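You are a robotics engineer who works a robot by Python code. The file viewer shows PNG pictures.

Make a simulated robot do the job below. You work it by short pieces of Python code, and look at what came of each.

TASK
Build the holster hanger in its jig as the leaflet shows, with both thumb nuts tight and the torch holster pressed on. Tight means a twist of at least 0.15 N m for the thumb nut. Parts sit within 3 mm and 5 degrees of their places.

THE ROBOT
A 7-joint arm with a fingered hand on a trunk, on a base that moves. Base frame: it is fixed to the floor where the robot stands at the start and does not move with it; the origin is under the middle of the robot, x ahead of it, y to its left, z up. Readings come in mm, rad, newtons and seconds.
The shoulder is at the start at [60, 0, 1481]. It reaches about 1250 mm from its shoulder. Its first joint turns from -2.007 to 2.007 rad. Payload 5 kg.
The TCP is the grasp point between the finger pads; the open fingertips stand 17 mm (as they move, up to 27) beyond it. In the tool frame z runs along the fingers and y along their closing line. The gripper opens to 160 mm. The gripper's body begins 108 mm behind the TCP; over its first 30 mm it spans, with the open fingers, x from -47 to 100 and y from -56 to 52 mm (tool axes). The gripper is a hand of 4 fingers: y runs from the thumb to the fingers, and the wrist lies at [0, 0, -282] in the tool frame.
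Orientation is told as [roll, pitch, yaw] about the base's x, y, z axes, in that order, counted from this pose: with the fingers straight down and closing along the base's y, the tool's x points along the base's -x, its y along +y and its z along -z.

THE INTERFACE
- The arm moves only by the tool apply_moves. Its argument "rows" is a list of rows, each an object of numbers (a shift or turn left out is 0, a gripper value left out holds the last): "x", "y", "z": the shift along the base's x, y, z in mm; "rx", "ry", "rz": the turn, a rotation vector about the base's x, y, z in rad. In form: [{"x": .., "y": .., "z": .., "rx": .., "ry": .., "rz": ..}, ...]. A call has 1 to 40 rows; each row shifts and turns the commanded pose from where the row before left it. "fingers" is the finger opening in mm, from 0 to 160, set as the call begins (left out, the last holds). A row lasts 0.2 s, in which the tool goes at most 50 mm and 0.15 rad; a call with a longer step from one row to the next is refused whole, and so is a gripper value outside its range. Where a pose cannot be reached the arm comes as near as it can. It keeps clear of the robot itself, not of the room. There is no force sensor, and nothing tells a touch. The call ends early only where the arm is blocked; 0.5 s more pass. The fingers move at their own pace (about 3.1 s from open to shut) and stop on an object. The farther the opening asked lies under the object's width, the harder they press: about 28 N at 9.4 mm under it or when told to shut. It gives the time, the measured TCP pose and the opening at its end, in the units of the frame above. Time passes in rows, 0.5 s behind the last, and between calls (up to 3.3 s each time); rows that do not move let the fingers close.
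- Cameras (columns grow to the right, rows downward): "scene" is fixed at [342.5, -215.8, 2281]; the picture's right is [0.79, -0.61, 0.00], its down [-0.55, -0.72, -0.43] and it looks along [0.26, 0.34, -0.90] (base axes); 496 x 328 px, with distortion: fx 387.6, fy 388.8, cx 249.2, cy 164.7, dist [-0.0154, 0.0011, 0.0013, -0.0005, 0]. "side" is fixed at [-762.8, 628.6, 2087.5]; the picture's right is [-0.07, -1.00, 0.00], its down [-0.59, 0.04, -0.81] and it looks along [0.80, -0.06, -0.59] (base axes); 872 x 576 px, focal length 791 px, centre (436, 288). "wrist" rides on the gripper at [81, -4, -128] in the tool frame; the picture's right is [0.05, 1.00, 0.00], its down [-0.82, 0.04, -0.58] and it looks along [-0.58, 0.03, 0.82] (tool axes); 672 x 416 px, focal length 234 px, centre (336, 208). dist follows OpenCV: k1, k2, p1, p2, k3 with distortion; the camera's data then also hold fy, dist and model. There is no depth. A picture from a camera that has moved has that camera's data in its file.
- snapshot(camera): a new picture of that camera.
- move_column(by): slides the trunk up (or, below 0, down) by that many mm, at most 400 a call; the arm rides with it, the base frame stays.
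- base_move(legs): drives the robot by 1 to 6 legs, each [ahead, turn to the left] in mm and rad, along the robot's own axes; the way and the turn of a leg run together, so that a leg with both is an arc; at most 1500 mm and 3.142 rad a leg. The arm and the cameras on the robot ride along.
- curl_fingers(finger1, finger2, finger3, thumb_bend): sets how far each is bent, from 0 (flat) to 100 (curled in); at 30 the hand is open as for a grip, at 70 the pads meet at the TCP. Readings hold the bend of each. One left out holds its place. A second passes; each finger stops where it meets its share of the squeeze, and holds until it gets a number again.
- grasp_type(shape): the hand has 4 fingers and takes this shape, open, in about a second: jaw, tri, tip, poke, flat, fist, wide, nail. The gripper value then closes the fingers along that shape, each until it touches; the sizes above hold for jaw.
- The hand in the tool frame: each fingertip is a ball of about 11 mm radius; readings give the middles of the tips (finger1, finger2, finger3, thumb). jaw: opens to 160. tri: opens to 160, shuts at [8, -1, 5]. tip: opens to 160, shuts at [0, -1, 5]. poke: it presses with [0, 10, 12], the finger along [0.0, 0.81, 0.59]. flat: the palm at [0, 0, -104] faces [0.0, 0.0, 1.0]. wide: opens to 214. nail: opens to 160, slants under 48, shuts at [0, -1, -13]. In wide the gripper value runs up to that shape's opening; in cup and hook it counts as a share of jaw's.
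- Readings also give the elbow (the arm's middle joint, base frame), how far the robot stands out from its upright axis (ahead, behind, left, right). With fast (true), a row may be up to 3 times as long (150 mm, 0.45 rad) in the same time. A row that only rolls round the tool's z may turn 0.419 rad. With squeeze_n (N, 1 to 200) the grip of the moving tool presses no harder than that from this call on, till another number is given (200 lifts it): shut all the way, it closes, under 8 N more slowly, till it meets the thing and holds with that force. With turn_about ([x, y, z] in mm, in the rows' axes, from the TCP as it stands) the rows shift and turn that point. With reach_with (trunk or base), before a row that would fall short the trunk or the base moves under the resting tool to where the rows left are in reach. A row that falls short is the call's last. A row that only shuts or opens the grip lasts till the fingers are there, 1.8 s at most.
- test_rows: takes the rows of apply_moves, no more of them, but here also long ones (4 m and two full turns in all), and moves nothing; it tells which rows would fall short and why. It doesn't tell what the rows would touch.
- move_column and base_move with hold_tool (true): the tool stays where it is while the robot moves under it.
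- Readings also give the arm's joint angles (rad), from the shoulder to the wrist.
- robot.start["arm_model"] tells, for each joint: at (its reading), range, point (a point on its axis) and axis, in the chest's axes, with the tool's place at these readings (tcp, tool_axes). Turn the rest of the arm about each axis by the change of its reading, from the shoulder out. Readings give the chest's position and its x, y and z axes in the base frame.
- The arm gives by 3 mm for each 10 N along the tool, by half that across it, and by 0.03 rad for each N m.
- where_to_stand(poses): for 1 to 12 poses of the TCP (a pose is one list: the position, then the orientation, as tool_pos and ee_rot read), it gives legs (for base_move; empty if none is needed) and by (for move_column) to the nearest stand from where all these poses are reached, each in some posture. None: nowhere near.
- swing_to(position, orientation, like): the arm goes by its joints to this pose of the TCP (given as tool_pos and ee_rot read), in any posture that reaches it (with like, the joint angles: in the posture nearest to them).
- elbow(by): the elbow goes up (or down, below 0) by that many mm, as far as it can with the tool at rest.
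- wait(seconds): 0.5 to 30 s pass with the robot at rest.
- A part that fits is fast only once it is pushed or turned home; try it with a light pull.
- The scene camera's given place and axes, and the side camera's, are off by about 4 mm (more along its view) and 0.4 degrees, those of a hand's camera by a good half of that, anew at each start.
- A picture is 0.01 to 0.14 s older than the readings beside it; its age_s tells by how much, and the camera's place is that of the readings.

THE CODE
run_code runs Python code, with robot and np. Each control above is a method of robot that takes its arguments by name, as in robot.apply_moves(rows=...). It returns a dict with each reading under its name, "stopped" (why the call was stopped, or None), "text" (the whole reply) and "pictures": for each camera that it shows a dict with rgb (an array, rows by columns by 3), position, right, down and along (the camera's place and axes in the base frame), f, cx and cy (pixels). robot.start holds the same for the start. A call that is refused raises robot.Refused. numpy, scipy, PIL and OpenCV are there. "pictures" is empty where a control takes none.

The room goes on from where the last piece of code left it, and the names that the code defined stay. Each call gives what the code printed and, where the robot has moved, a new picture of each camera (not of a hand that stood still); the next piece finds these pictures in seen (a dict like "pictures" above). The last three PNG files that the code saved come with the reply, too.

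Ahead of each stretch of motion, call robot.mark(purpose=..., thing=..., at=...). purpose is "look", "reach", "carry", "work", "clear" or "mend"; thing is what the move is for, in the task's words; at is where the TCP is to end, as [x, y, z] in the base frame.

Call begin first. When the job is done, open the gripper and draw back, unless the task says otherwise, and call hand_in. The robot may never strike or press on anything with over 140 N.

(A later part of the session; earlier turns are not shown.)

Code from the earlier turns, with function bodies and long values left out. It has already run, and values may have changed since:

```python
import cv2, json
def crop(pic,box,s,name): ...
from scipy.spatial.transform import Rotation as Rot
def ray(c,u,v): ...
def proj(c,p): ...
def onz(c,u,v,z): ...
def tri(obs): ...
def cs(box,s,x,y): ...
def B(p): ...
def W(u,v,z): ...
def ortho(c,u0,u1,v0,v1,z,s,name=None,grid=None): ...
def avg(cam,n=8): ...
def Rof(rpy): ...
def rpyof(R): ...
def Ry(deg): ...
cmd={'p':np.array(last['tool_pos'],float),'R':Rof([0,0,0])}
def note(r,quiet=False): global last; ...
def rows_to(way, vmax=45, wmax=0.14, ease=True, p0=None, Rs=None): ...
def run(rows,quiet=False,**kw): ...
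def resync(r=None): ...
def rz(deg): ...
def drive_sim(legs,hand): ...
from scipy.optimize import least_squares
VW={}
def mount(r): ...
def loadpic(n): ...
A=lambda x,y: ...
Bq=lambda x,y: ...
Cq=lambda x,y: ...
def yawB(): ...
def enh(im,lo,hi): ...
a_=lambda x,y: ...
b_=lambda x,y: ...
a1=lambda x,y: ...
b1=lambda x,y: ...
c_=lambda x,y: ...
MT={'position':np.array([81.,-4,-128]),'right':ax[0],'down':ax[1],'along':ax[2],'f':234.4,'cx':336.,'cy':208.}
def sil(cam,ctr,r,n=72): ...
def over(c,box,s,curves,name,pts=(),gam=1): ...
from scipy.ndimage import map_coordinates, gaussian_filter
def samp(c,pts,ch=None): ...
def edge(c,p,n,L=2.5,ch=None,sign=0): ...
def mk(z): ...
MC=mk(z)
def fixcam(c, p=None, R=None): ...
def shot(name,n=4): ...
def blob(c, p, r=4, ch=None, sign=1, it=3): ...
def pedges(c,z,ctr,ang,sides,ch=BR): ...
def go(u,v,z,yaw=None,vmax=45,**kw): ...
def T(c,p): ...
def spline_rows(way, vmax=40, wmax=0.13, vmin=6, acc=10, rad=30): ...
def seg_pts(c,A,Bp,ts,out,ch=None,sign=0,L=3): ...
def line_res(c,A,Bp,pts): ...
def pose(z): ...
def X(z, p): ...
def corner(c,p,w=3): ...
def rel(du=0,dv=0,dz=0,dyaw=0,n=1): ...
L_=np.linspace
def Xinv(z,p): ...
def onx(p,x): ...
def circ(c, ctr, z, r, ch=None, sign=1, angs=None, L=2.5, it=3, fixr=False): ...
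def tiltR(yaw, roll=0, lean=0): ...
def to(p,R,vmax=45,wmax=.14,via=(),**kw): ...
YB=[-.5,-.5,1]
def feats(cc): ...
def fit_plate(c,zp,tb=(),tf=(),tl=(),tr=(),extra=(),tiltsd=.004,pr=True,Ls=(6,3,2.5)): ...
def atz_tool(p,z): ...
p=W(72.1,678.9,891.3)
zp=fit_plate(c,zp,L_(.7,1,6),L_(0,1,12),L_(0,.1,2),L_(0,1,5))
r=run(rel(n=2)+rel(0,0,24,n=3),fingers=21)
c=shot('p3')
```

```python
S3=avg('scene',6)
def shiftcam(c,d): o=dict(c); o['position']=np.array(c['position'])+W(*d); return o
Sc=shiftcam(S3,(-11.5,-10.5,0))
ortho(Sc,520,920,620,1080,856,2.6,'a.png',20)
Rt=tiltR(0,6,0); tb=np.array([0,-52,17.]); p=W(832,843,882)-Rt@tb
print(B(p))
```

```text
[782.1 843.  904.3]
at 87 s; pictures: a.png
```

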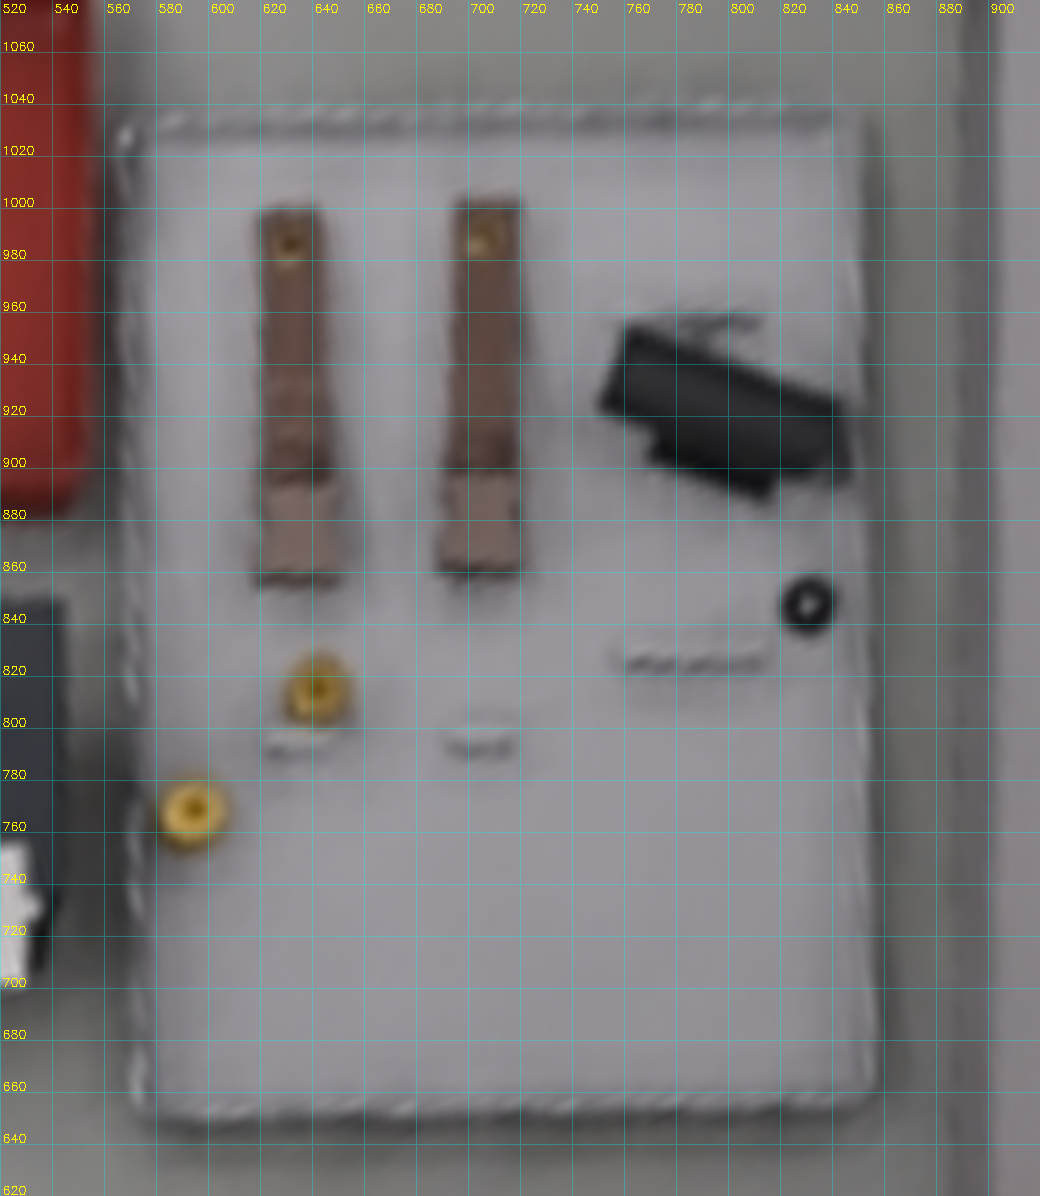

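```python
robot.mark(purpose='reach',thing='second washer',at=[float(x) for x in W(780,847,880)])
p=W(830.5,847,878)-Rt@tb
rows=spline_rows([(W(110,690,985),0),(W(620,800,990),0),(p+W(-10,-3,45),0),(p,0)],vmax=48,vmin=14,acc=14)
w=Rot.from_matrix(Rt@cmd['R'].T).as_rotvec()
for x in rows: x.update(rx=float(w[0]/len(rows)),ry=float(w[1]/len(rows)),rz=float(w[2]/len(rows)))
r=run(rows,fingers=76); print(r['fingertips'],r['bend']); c=shot('x0')
print(circ(c,(830.5,847),856,11,L=7,it=5,angs=np.r_[150:400:10]))
ortho(c,680,900,720,930,856,5,'a.png',10); over(c,(200,120,360,250),9,[],'b.png',gam=.55)
```

```text
t 91.2 stop None | B [778.8 846.8 896.9] yawB 0.1 err [-1.7 -0.2 -3.4] mrad [ 2.  -1.7  1. ] grip 76.7 q [0.131, 0.812, 0.0, 1.763, 0.162, 0.616, -2.159]
[[29.2, 125.1, -15.4], [-0.4, 48.8, 5.9], [-30.4, 125.2, -15.1], [0.2, -51.1, 4.3]] [1.0, 51.0, 1.0, 51.0]
(array([832.2, 846.6]), np.float64(10.67), 0.83)
at 91 s; pictures: scene, wrist, side, a.png, b.png
```

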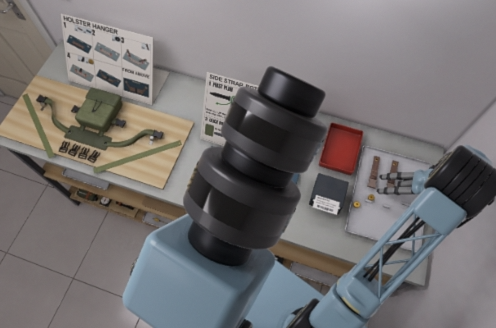

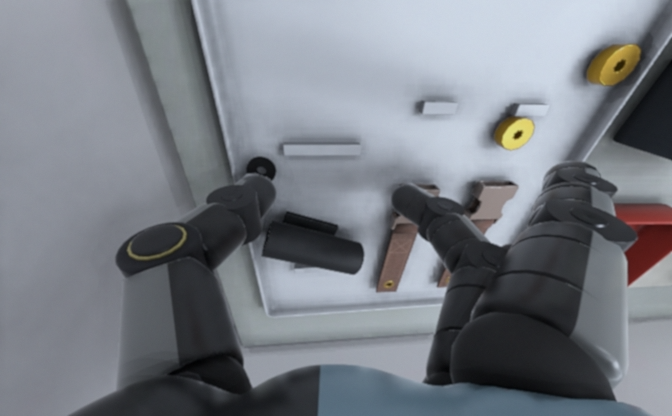

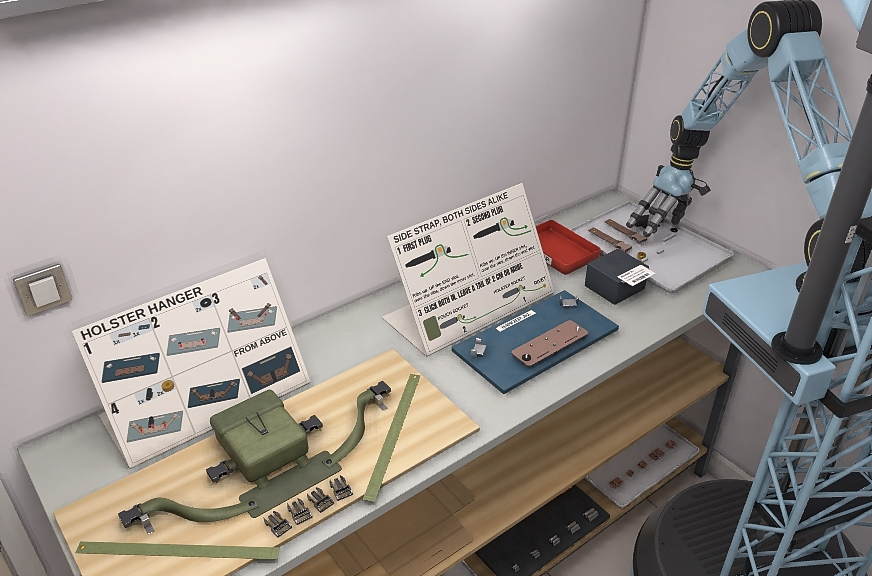

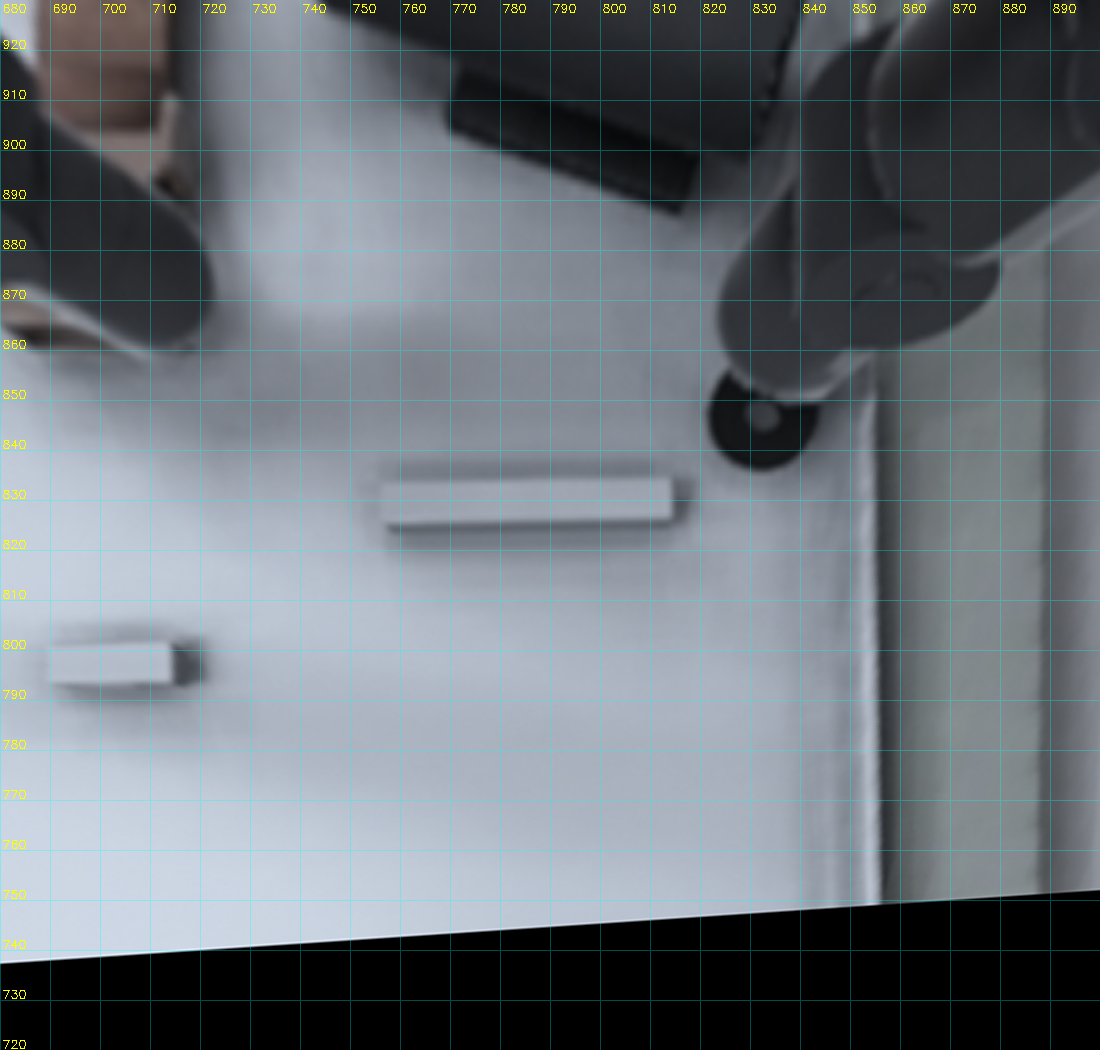

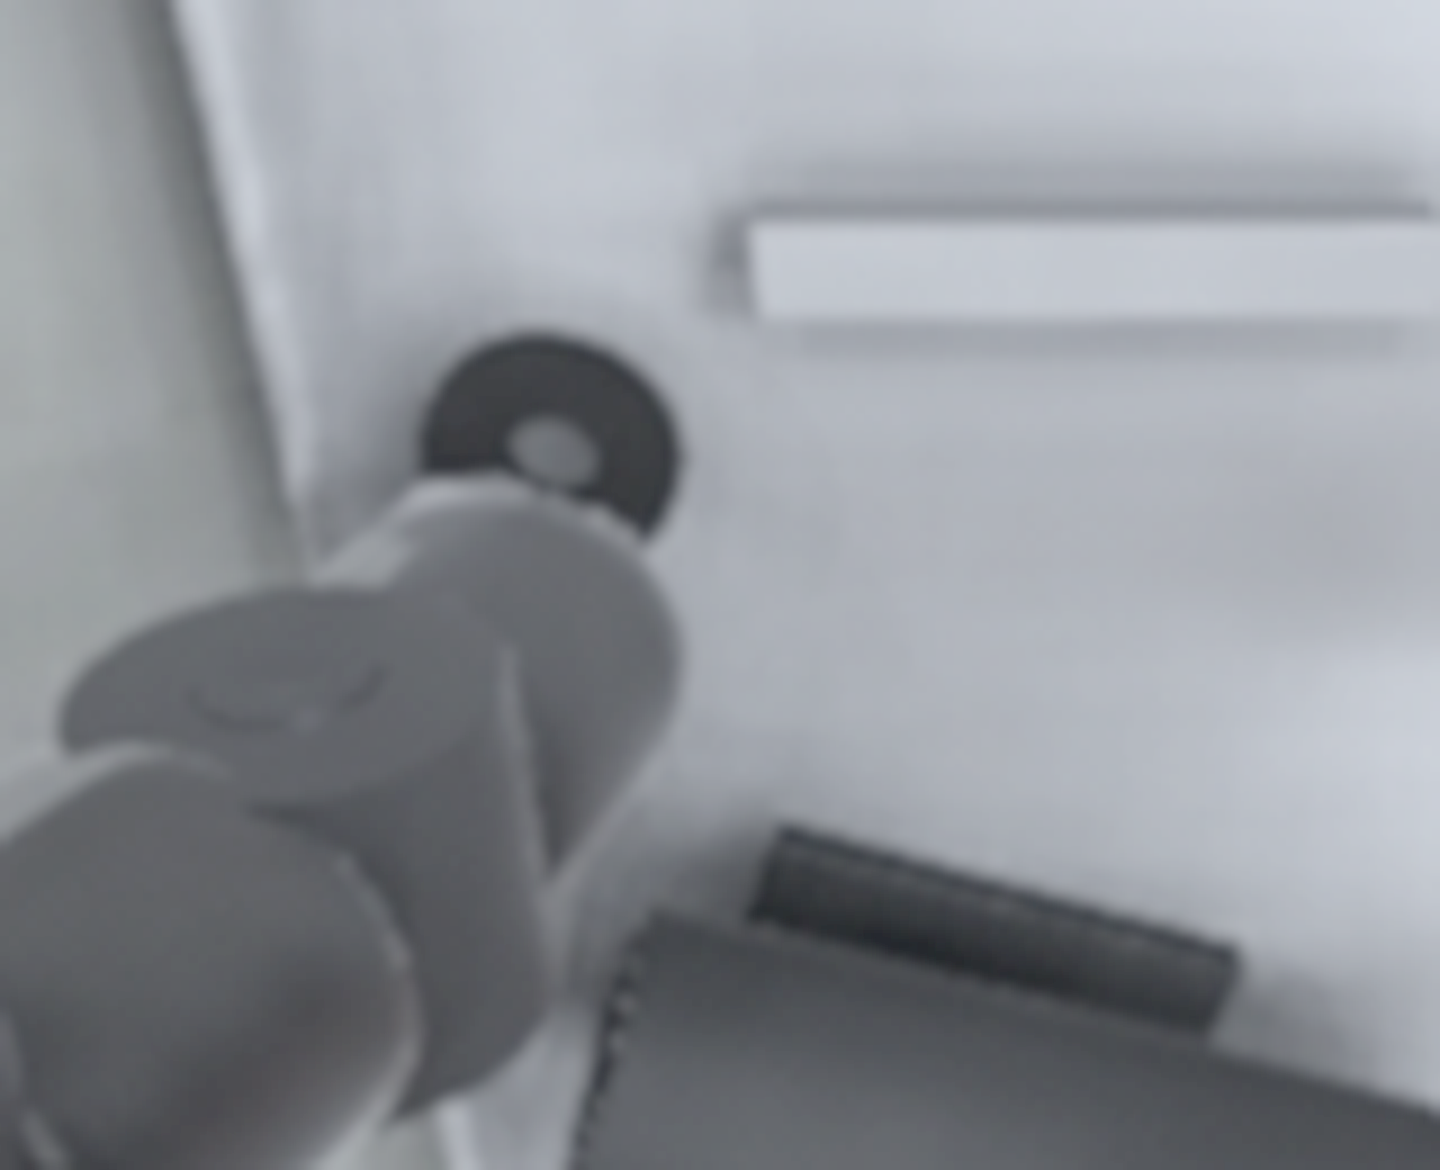

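```python
raw=c['raw']; print('TCP by camera',B(raw['position']-c['Rm']@MT['position']),'cmd',B(cmd['p']))
w2=circ(c,(832,846.6),854.5,10.8,angs=np.r_[200:345:8],fixr=True); print(w2)
robot.mark(purpose='work',thing='second washer (draw it out of the corner)',at=[float(x) for x in W(735,770,880)])
tc=np.array([0,-51.4,4.2]); p=W(w2[0][0]-1.5,w2[0][1]-1,869.2)-Rt@tc
r=run(rows_to([(p+[0,0,7],rz(0)),(p,rz(0))],vmax=6)+rel(-0.5,-8,0,n=2)); print(r['fingertips']); c=shot('x1')
print(circ(c,(831,841),854.5,10.8,angs=np.r_[215:320:8],fixr=True,L=8,it=5))
over(c,(200,120,360,250),9,[],'b.png',gam=.55)
```

```text
TCP by camera [779.  847.1 897.4] cmd [780.6 847.  900.3]
(array([832.5, 847.4]), 10.8, 0.08)
t 93.1 stop None | B [779.7 840.4 878.1] yawB 0.2 err [-0.1  2.  -0.6] mrad [  5.  -14.7   4. ] grip 76.2 q [0.122, 0.833, -0.012, 1.782, 0.173, 0.569, -2.176]
[[29.2, 125.1, -15.4], [-0.4, 48.8, 5.9], [-30.4, 125.2, -15.1], [0.2, -51.1, 4.3]]
(array([831.2, 842.9]), 10.8, 0.62)
at 93 s; pictures: scene, wrist, side, b.png
```

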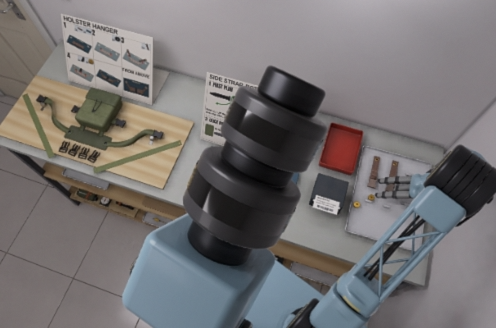

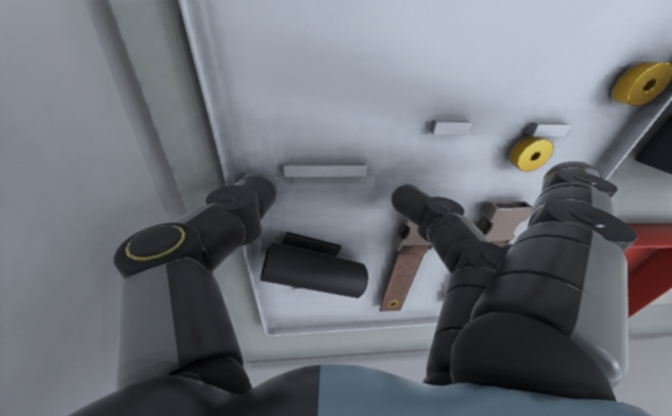

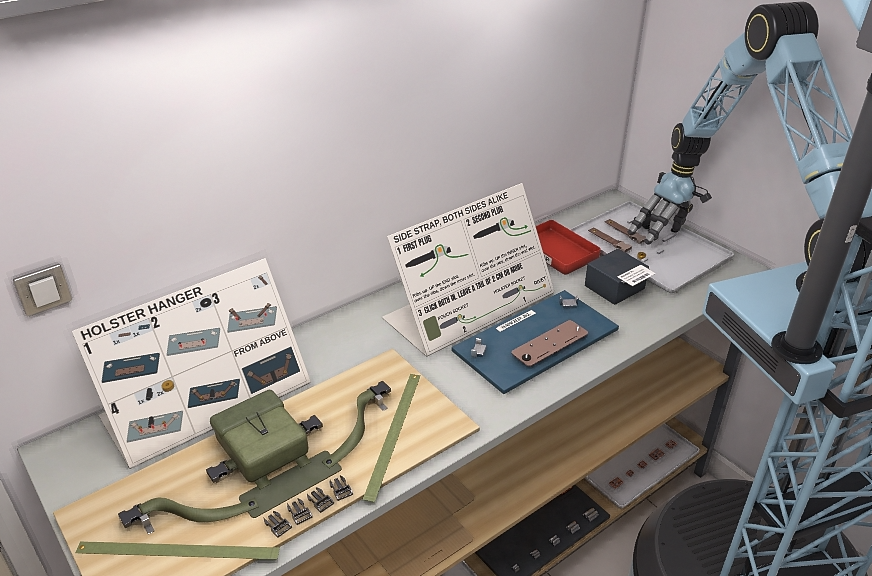

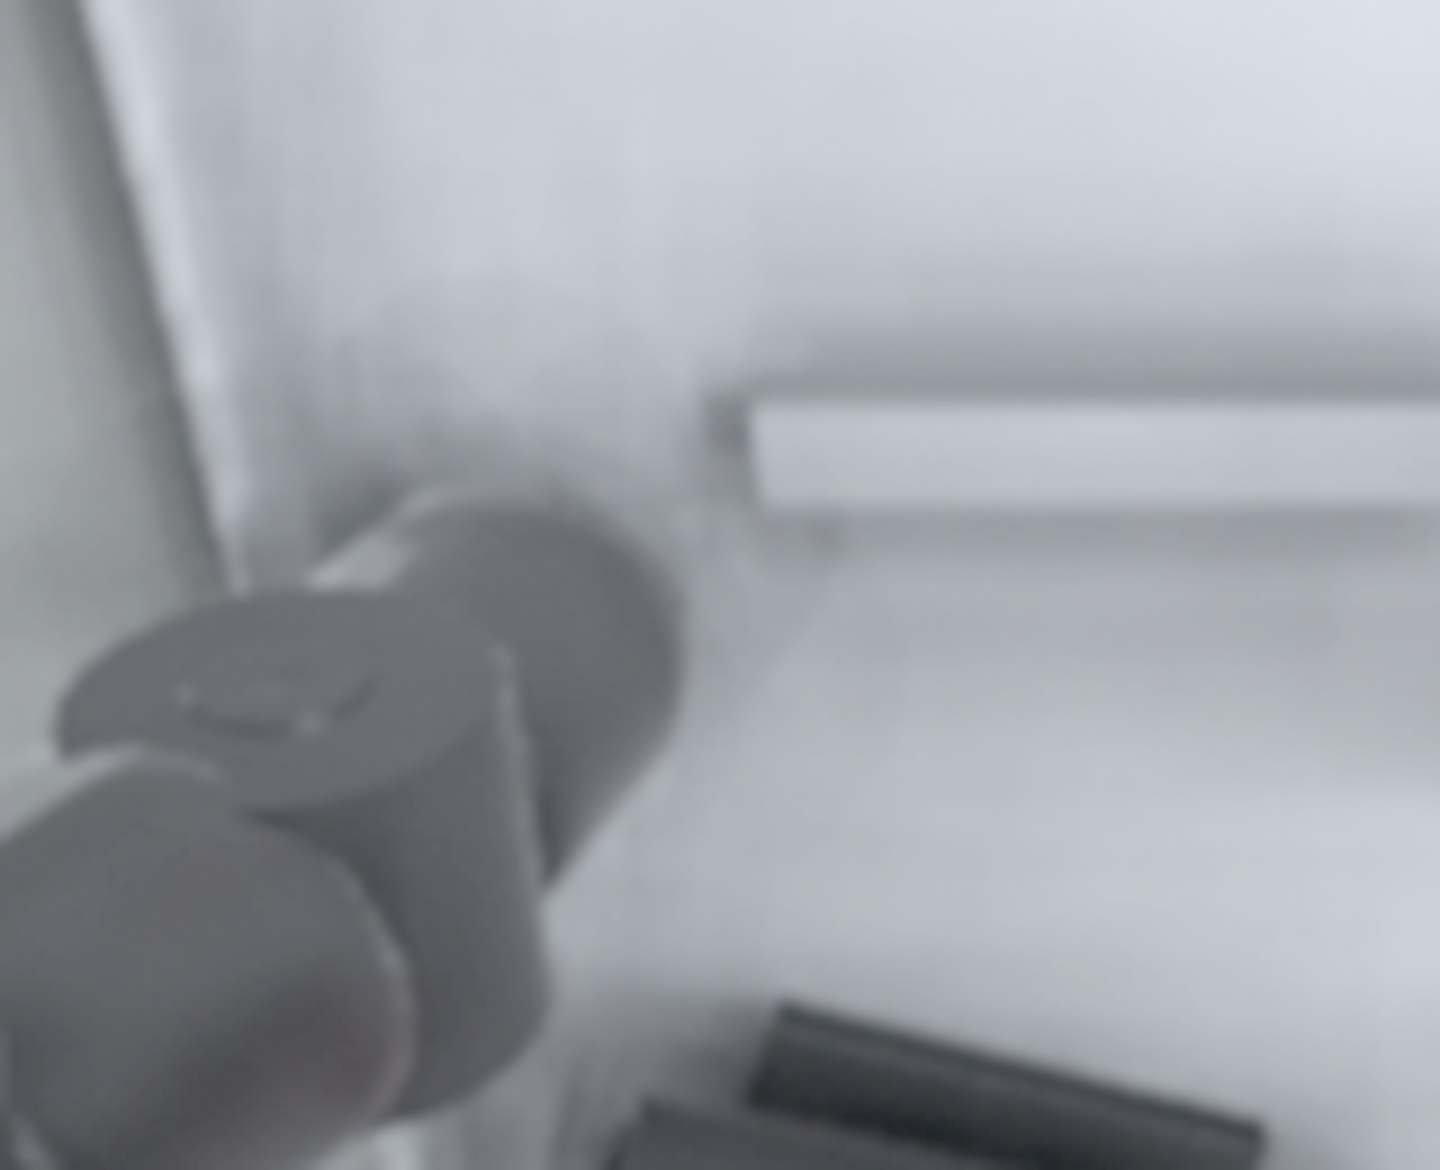

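```python
x0=fixcam(VW['x0'],p=VW['x0']['tp']); x1=fixcam(VW['x1'],p=VW['x1']['tp'],R=VW['x1']['tR'])
for cc,q in ((x0,cs((200,120),9,757,318)),(x1,cs((200,120),9,760,510))): print(B(onz(cc,*q,860)))
r=run(rel(0,0,2.2)+rel(-0.5,-30,0,n=4)); c=shot('x2')
x2=fixcam(VW['x2'],p=VW['x2']['tp'],R=VW['x2']['tR'])
ortho(x2,680,900,740,930,860,5,'a.png',10); over(c,(200,120,360,250),9,[],'b.png',gam=.55)
```

```text
[811.8 831.2 860. ]
[811.9 832.5 860. ]
t 94.8 stop None | B [779.4 808.9 879.2] yawB 0.1 err [ 0.1  0.5 -1.7] mrad [ 4.  -4.7  1. ] grip 76.7 q [0.164, 0.803, 0.007, 1.857, 0.173, 0.532, -2.203]
at 95 s; pictures: scene, wrist, side, a.png, b.png
```

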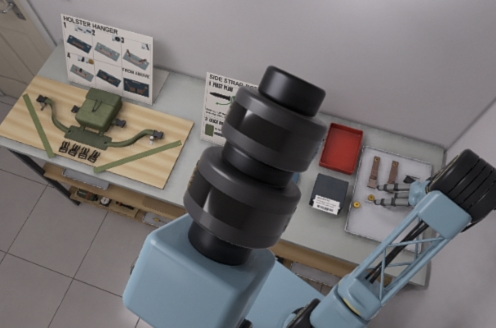

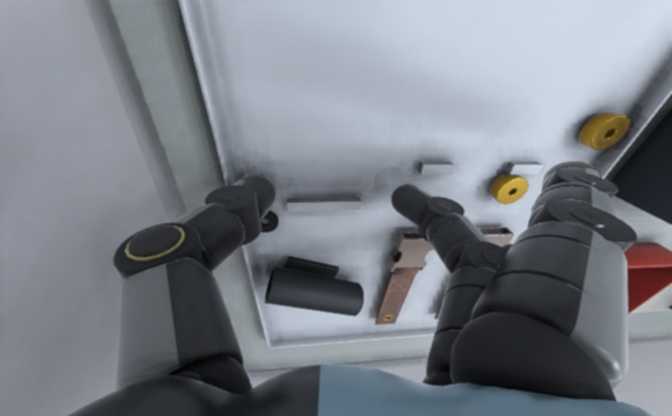

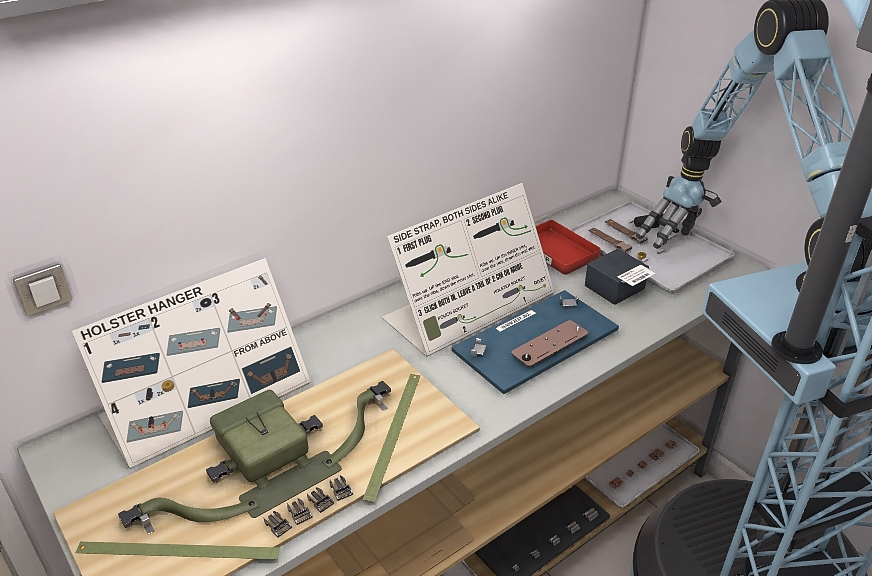

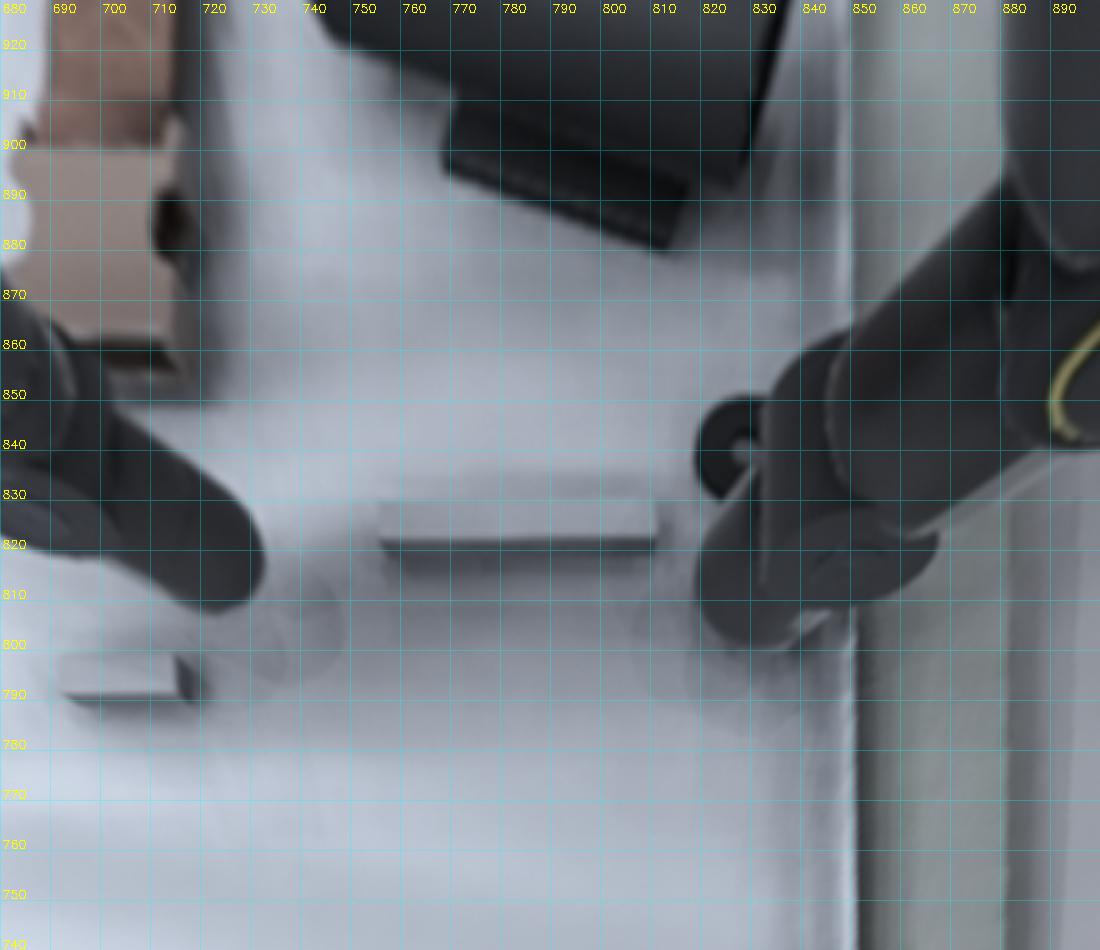

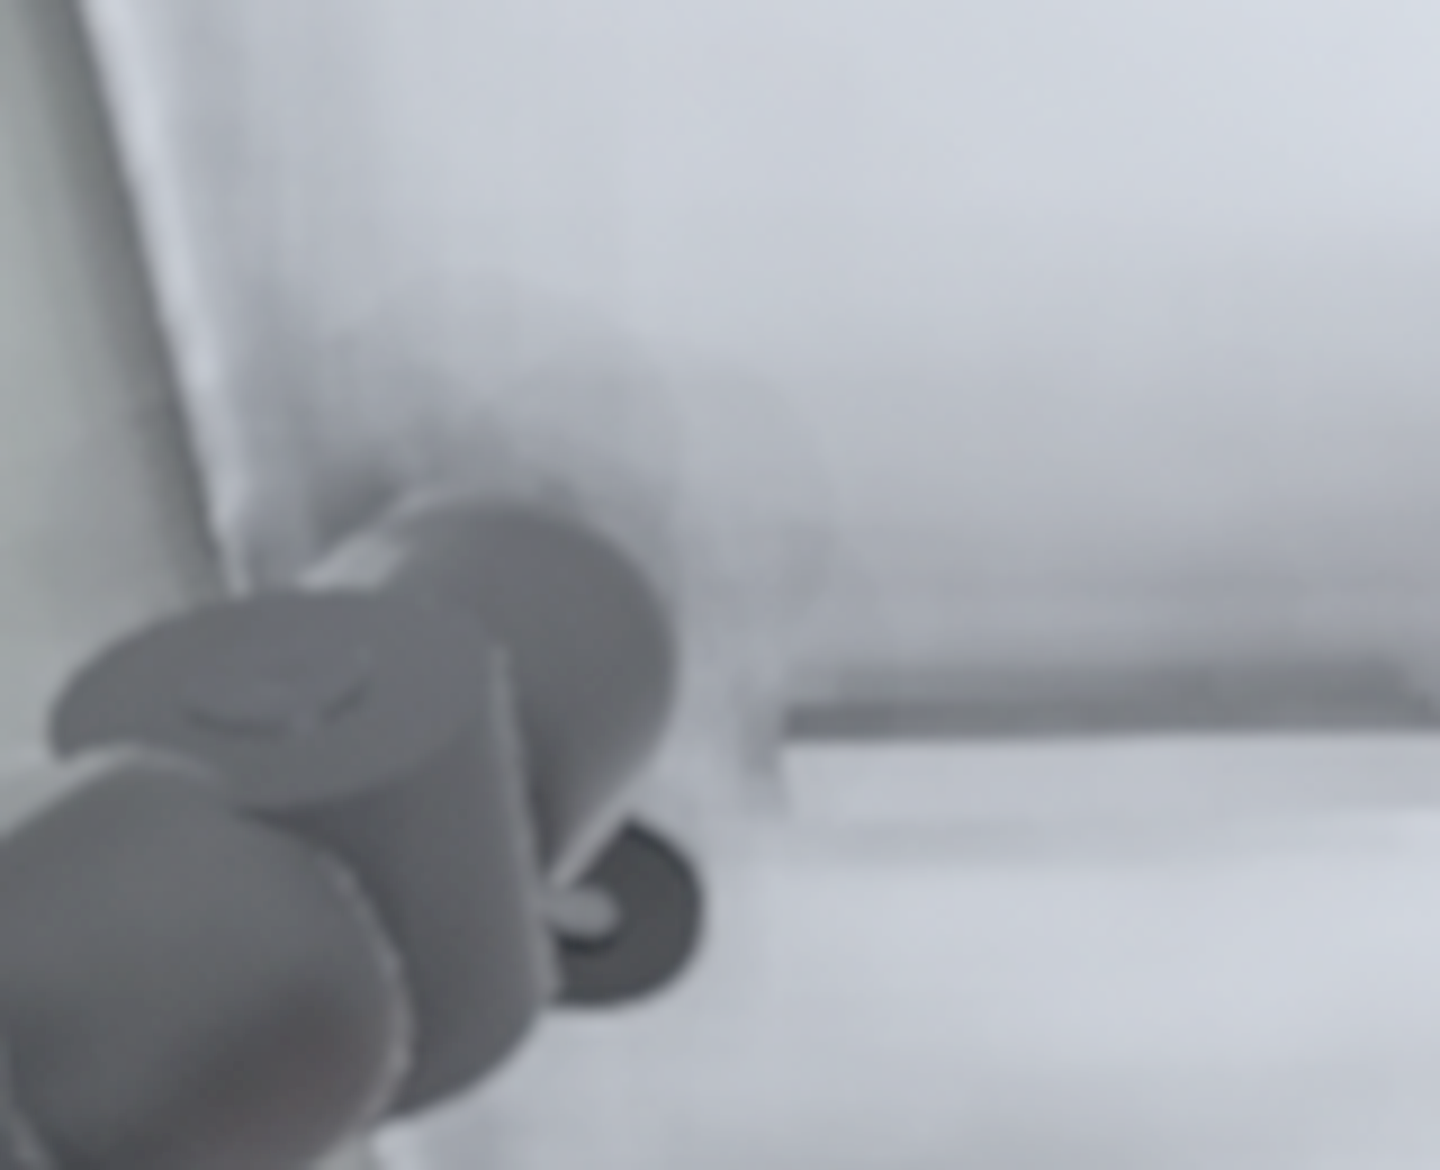

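```python
def posecam(c0,z):
    R=Rot.from_rotvec(z[3:6]).as_matrix()@c0['Rm']; p=c0['P']+W(*z[:3])
    o=dict(c0); o.update(position=p+R@MC['position'],right=R@MC['right'],down=R@MC['down'],along=R@MC['along'],P=p,Rm=R); return o
def patch(c,q,z,h,s=4):
    return ortho(c,q[0]-h[0],q[0]+h[0],q[1]-h[1],q[1]+h[1],z,s).astype(np.float32).mean(2)
def match(cA,cB,q,z,h,m=4,s=4):
    a=patch(cA,q,z,h,s); b=patch(cB,q,z,(h[0]+m,h[1]+m),s)
    hp=lambda g:gaussian_filter(g,1.5)-gaussian_filter(g,10)
    R=cv2.matchTemplate(hp(b),hp(a),cv2.TM_CCOEFF_NORMED); i,j=np.unravel_index(R.argmax(),R.shape); sc=R[i,j]
    if 0<i<R.shape[0]-1 and 0<j<R.shape[1]-1:
        di=.5*(R[i-1,j]-R[i+1,j])/(R[i-1,j]-2*sc+R[i+1,j]); dj=.5*(R[i,j-1]-R[i,j+1])/(R[i,j-1]-2*sc+R[i,j+1])
    else: di=dj=0; sc=0
    return np.array([q[0]+(j+dj)/s-m,q[1]-((i+di)/s-m)]),sc
def register(cA,cB,F,pr=True,sdr=.004):
    obs=[]
    for q,z,h in F:
        x,sc=match(cA,cB,q,z,h)
        if sc>.6: obs.append((W(*q,z),proj(cB,W(*x,z))[0]))
        if pr: print('   ',q,x-q,round(float(sc),2))
    f=least_squares(lambda z:np.r_[np.concatenate([(proj(posecam(cB,z),p)[0]-u)/.3 for p,u in obs]),z[:3]/3,z[3:]/sdr],np.zeros(6),loss='soft_l1')
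    if pr: print('shift',f.x[:3],'rot',B(f.x[3:]*1000),'cost',round(f.cost,1))
    return posecam(cB,f.x)
print([circ(x0,q,z,12,ch=YB,sign=1,L=6,it=4,angs=np.r_[20:160:10]) for q,z in (((642,808),864),((590,762),864))])
F=[((811,827),860,(7,9)),((758,826),860,(7,9)),((713,795),860,(6,8)),((691,795),860,(6,8)),((642,808),864,(7,7)),((591,763),864,(7,7)),((812,882),856,(7,7)),((769,899),856,(7,7))]
for nm,cc in (('x0',x0),('x1',x1),('x2',x2)):
    k=cc if nm=='x0' else register(x0,cc,F); print(nm,'TCP',B(k['P']),'cmd',B(VW[nm]['cp']),'thumb',B(k['P']+k['Rm']@tc))
    if nm=='x2': x2r=k
print(circ(x2r,(831,843),857,10.8,angs=np.r_[90:200:8],fixr=True,L=5,it=5),circ(x0,(831,846),854,10.8,angs=np.r_[200:345:8],fixr=True))
```

```text
[(array([642., 805.]), np.float64(17.27), 0.81), (array([592.2, 764.6]), np.float64(12.0), 0.16)]
x0 TCP [778.8 846.8 896.9] cmd [780.6 847.  900.3] thumb [829.5 846.9 887.4]
    (811, 827) [0.3 0.5] 0.93
    (758, 826) [0.1 0.6] 0.89
    (713, 795) [0.2 0.5] 0.96
    (691, 795) [0.7 0.6] 0.88
    (642, 808) [0.3 0.9] 0.91
    (591, 763) [0.8 0.9] 0.85
    (812, 882) [0.3 0.5] 0.96
    (769, 899) [0.2 0.4] 0.95
shift [-0.1 -0.5  0.1] rot [-1.2  1.6  1.8] cost 2.6
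x1 TCP [779.6 839.9 878.2] cmd [779.8 838.4 878.7] thumb [830.4 840.2 869.3]
    (811, 827) [-0.6 -1. ] 0.8
    (758, 826) [-1.1 -0.6] 0.62
    (713, 795) [-1.1 -1. ] 0.92
    (691, 795) [ 0.6 -0.7] 0.79
    (642, 808) [-1.4  0.3] 0.9
    (591, 763) [-1.6  0.1] 0.91
    (812, 882) [ 0.2 -1. ] 0.95
    (769, 899) [-0.2 -0.7] 0.93
shift [ 0.7  1.3 -0.5] rot [-0.5  0.8  6.9] cost 11.9
x2 TCP [780.2 810.2 878.7] cmd [779.3 808.4 880.9] thumb [830.9 810.7 869.3]
(array([830.6, 843.9]), 10.8, 0.16) (array([830.1, 846. ]), 10.8, 0.09)
at 95 s; pictures: none, as the robot has not moved
```

```python
robot.mark(purpose='mend',thing='second washer (push it out by its edge)',at=[float(x) for x in W(780,830,878.6)])
p0=cmd['p'].copy(); u0=B(p0)[0]+0.9
way=[(p0+W(0,8,7),0),(W(u0,864,887),0),(W(u0,864.5,878.7),0)]
r=run(spline_rows(way,vmax=18,vmin=6,acc=8,rad=4),quiet=True)
r=run(rel(0,-36,0,n=5)); c=shot('x3')
k=register(x0,fixcam(c,p=c['tp'],R=c['tR']),F,pr=False); print('TCP',B(k['P']),'thumb',B(k['P']+k['Rm']@tc))
ortho(k,740,880,760,900,856,7,'a.png',10);
```

```text
t 97.9 stop None | B [780.4 829.6 878.5] yawB 0.1 err [ 0.2  1.1 -0.2] mrad [ 4.  -4.7  1. ] grip 76.1 q [0.145, 0.824, 0.002, 1.805, 0.171, 0.562, -2.187]
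TCP [780.3 830.6 877. ] thumb [831.  831.  867.7]
at 98 s; pictures: scene, wrist, side, a.png
```

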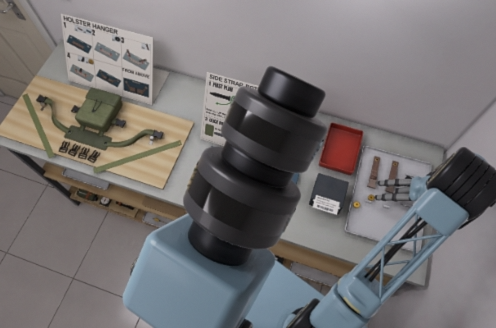

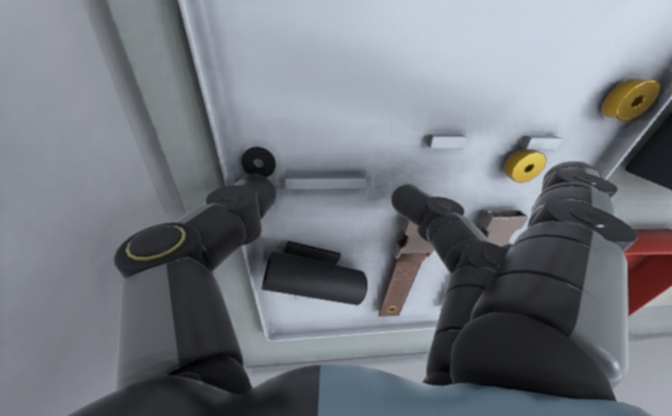

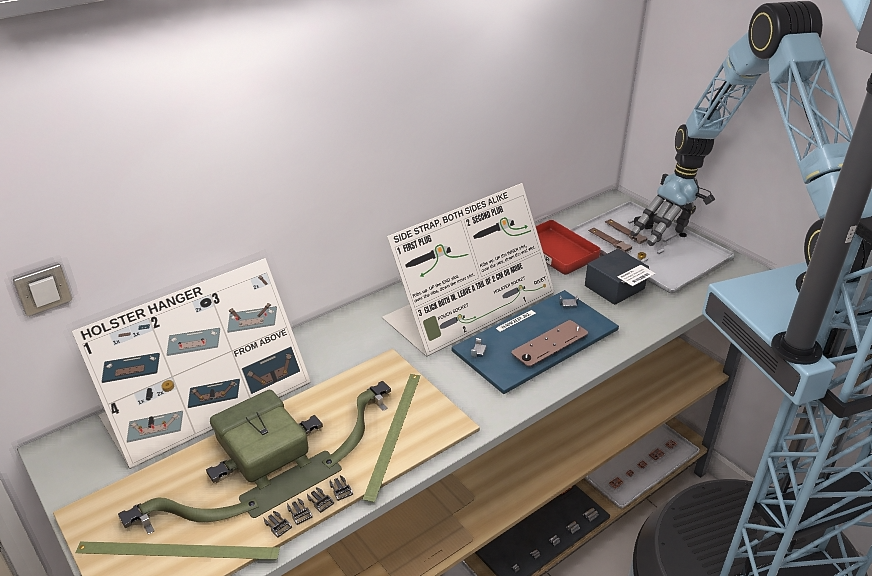

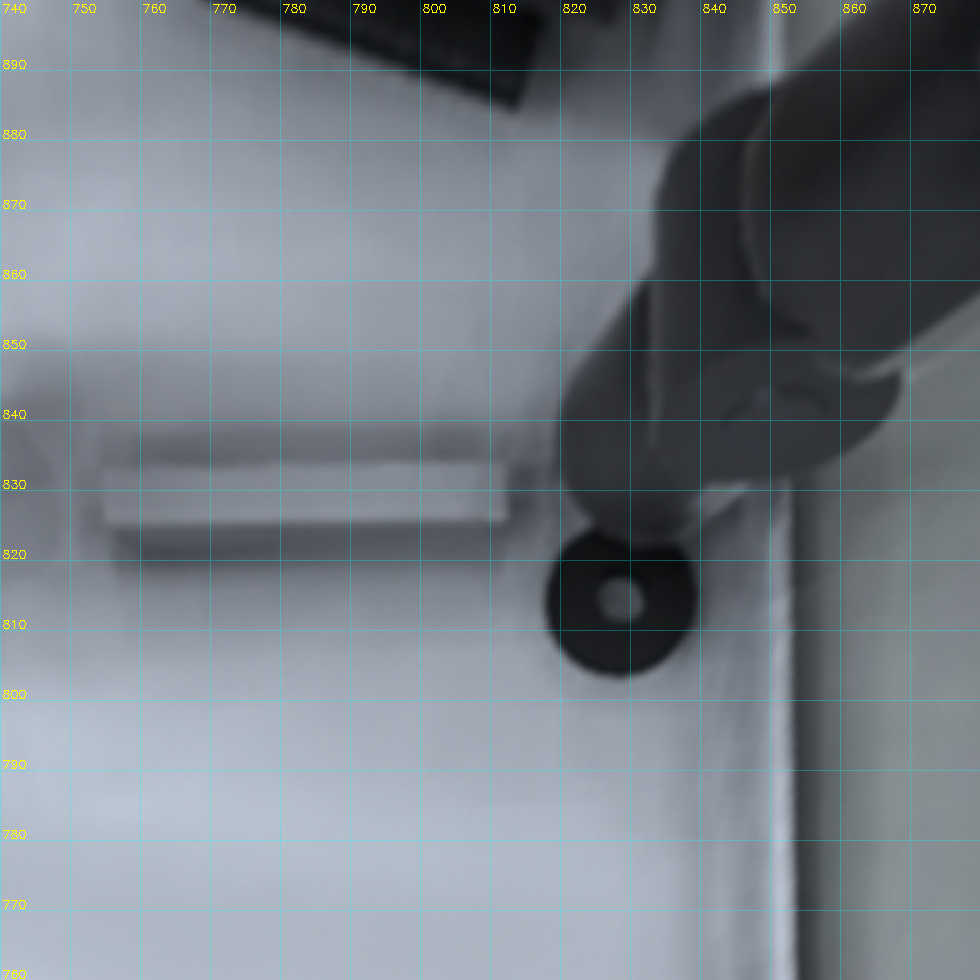

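```python
def findw(c,guess,R=16,z=856):
    g=patch(c,guess,z,(R+13,R+13),4); yy,xx=np.mgrid[-52:52,-52:52]/4; rr=np.hypot(xx+.125,yy+.125)
    t=np.where((rr>4)&(rr<10.8),0,1).astype(np.float32)
    Rr=cv2.matchTemplate(g,t,cv2.TM_CCOEFF_NORMED); i,j=np.unravel_index(Rr.argmax(),Rr.shape)
    return np.array([guess[0]-R+j/4,guess[1]+R-i/4]),float(Rr.max())
tgt=np.array([782.,765.]); w=np.array([828.7,814.3])
for it in range(2):
    b=B(cmd['p']+cmd['R']@tc)[:2]+[0,2]
    d=(tgt-w)/np.linalg.norm(tgt-w); cur=(w-b)/np.linalg.norm(w-b)
    nb=w+cur*22-d*17; nb[0]=min(nb[0],832+.017*(831-nb[1]))
    r=run(rel(*(nb-b),0,n=3),quiet=True); c=shot('x4_%d'%it,2)
    b=B(cmd['p']+cmd['R']@tc)[:2]+[0,2]; w,sc=findw(c,b+cur*17,10); w=circ(c,w,854.5,10.8,angs=np.r_[190:330:10],fixr=True)[0]+[0,1.5]
    print('ball',b,'washer',w,round(sc,2),'angle',np.degrees(np.arctan2(b[0]-w[0],b[1]-w[1])).round(0),'dist',np.linalg.norm(b-w).round(1))
    if sc<.5 or np.linalg.norm(b-w)>21: break
ortho(c,740,880,720,860,856,6,'a.png',10);
```

```text
ball [832.4 804.8] washer [830.6 789.2] 0.74 angle 7.0 dist 15.8
ball [833.  774.9] washer [830.4 759.4] 0.73 angle 9.0 dist 15.7
at 100 s; pictures: scene, wrist, side, a.png
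```

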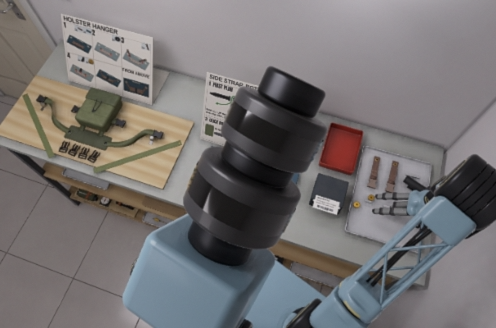

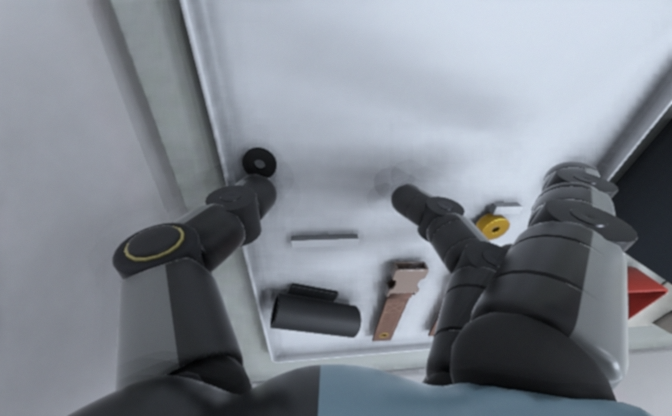

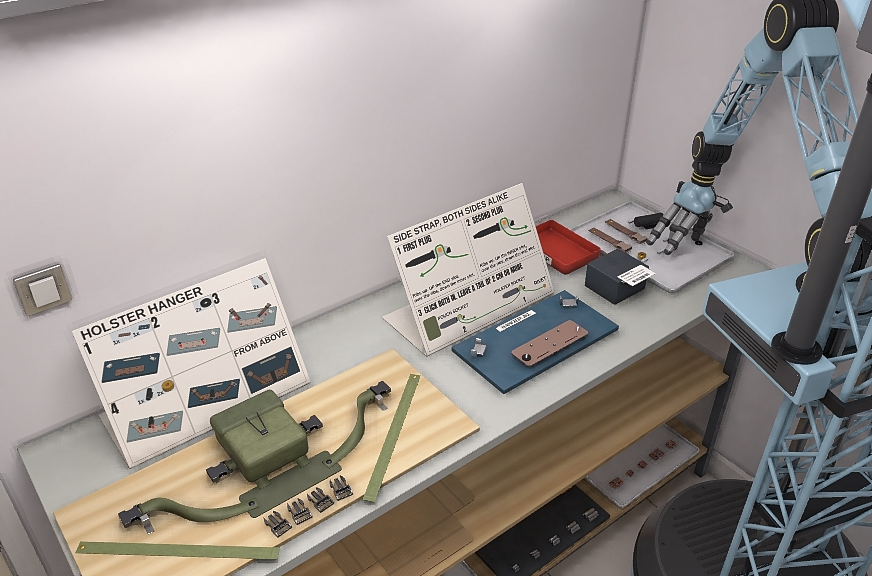

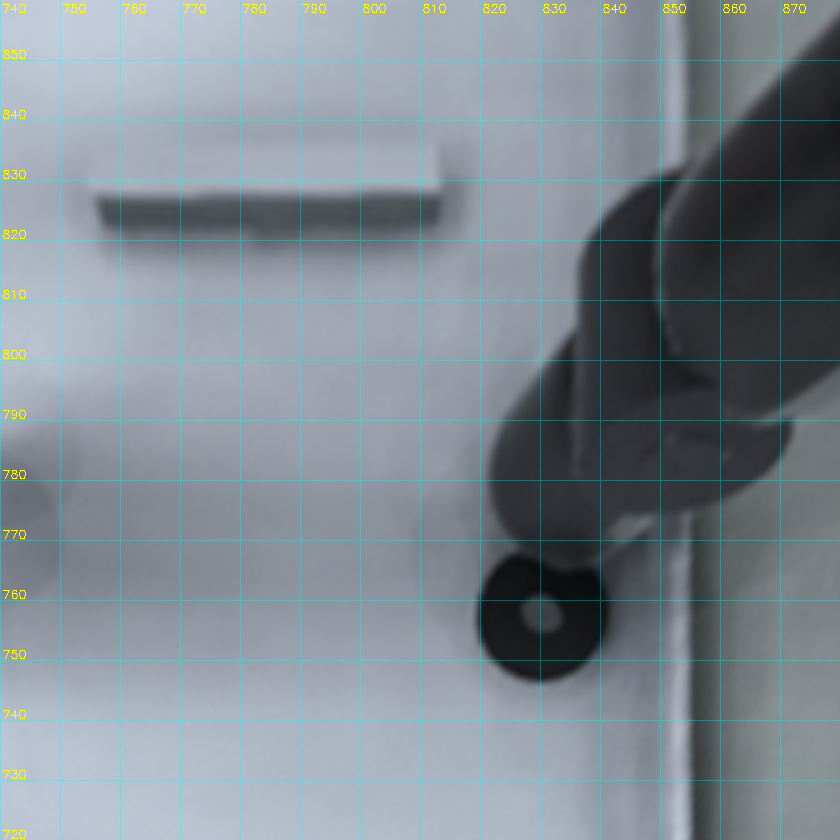

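```python
r=run(rel(-10,-23,0,n=4)); c=shot('x5',2)
w,sc=findw(c,(822,736),12); w=circ(c,w,854.5,10.8,angs=np.r_[190:330:10],fixr=True); print(w,sc,B(cmd['p']+cmd['R']@tc))
ortho(c,720,880,690,860,856,6,'a.png',10);
```

```text
t 101.3 stop None | B [771.1 748.9 877.8] yawB 0.1 err [-1.2 -0.9 -0.9] mrad [ 3.  -4.7  2. ] grip 76.8 q [0.204, 0.747, 0.017, 2.009, 0.18, 0.438, -2.251]
(array([821.2, 734.6]), 10.8, 0.05) 0.7428773045539856 [823.  749.9 869.2]
at 101 s; pictures: scene, wrist, side, a.png
```

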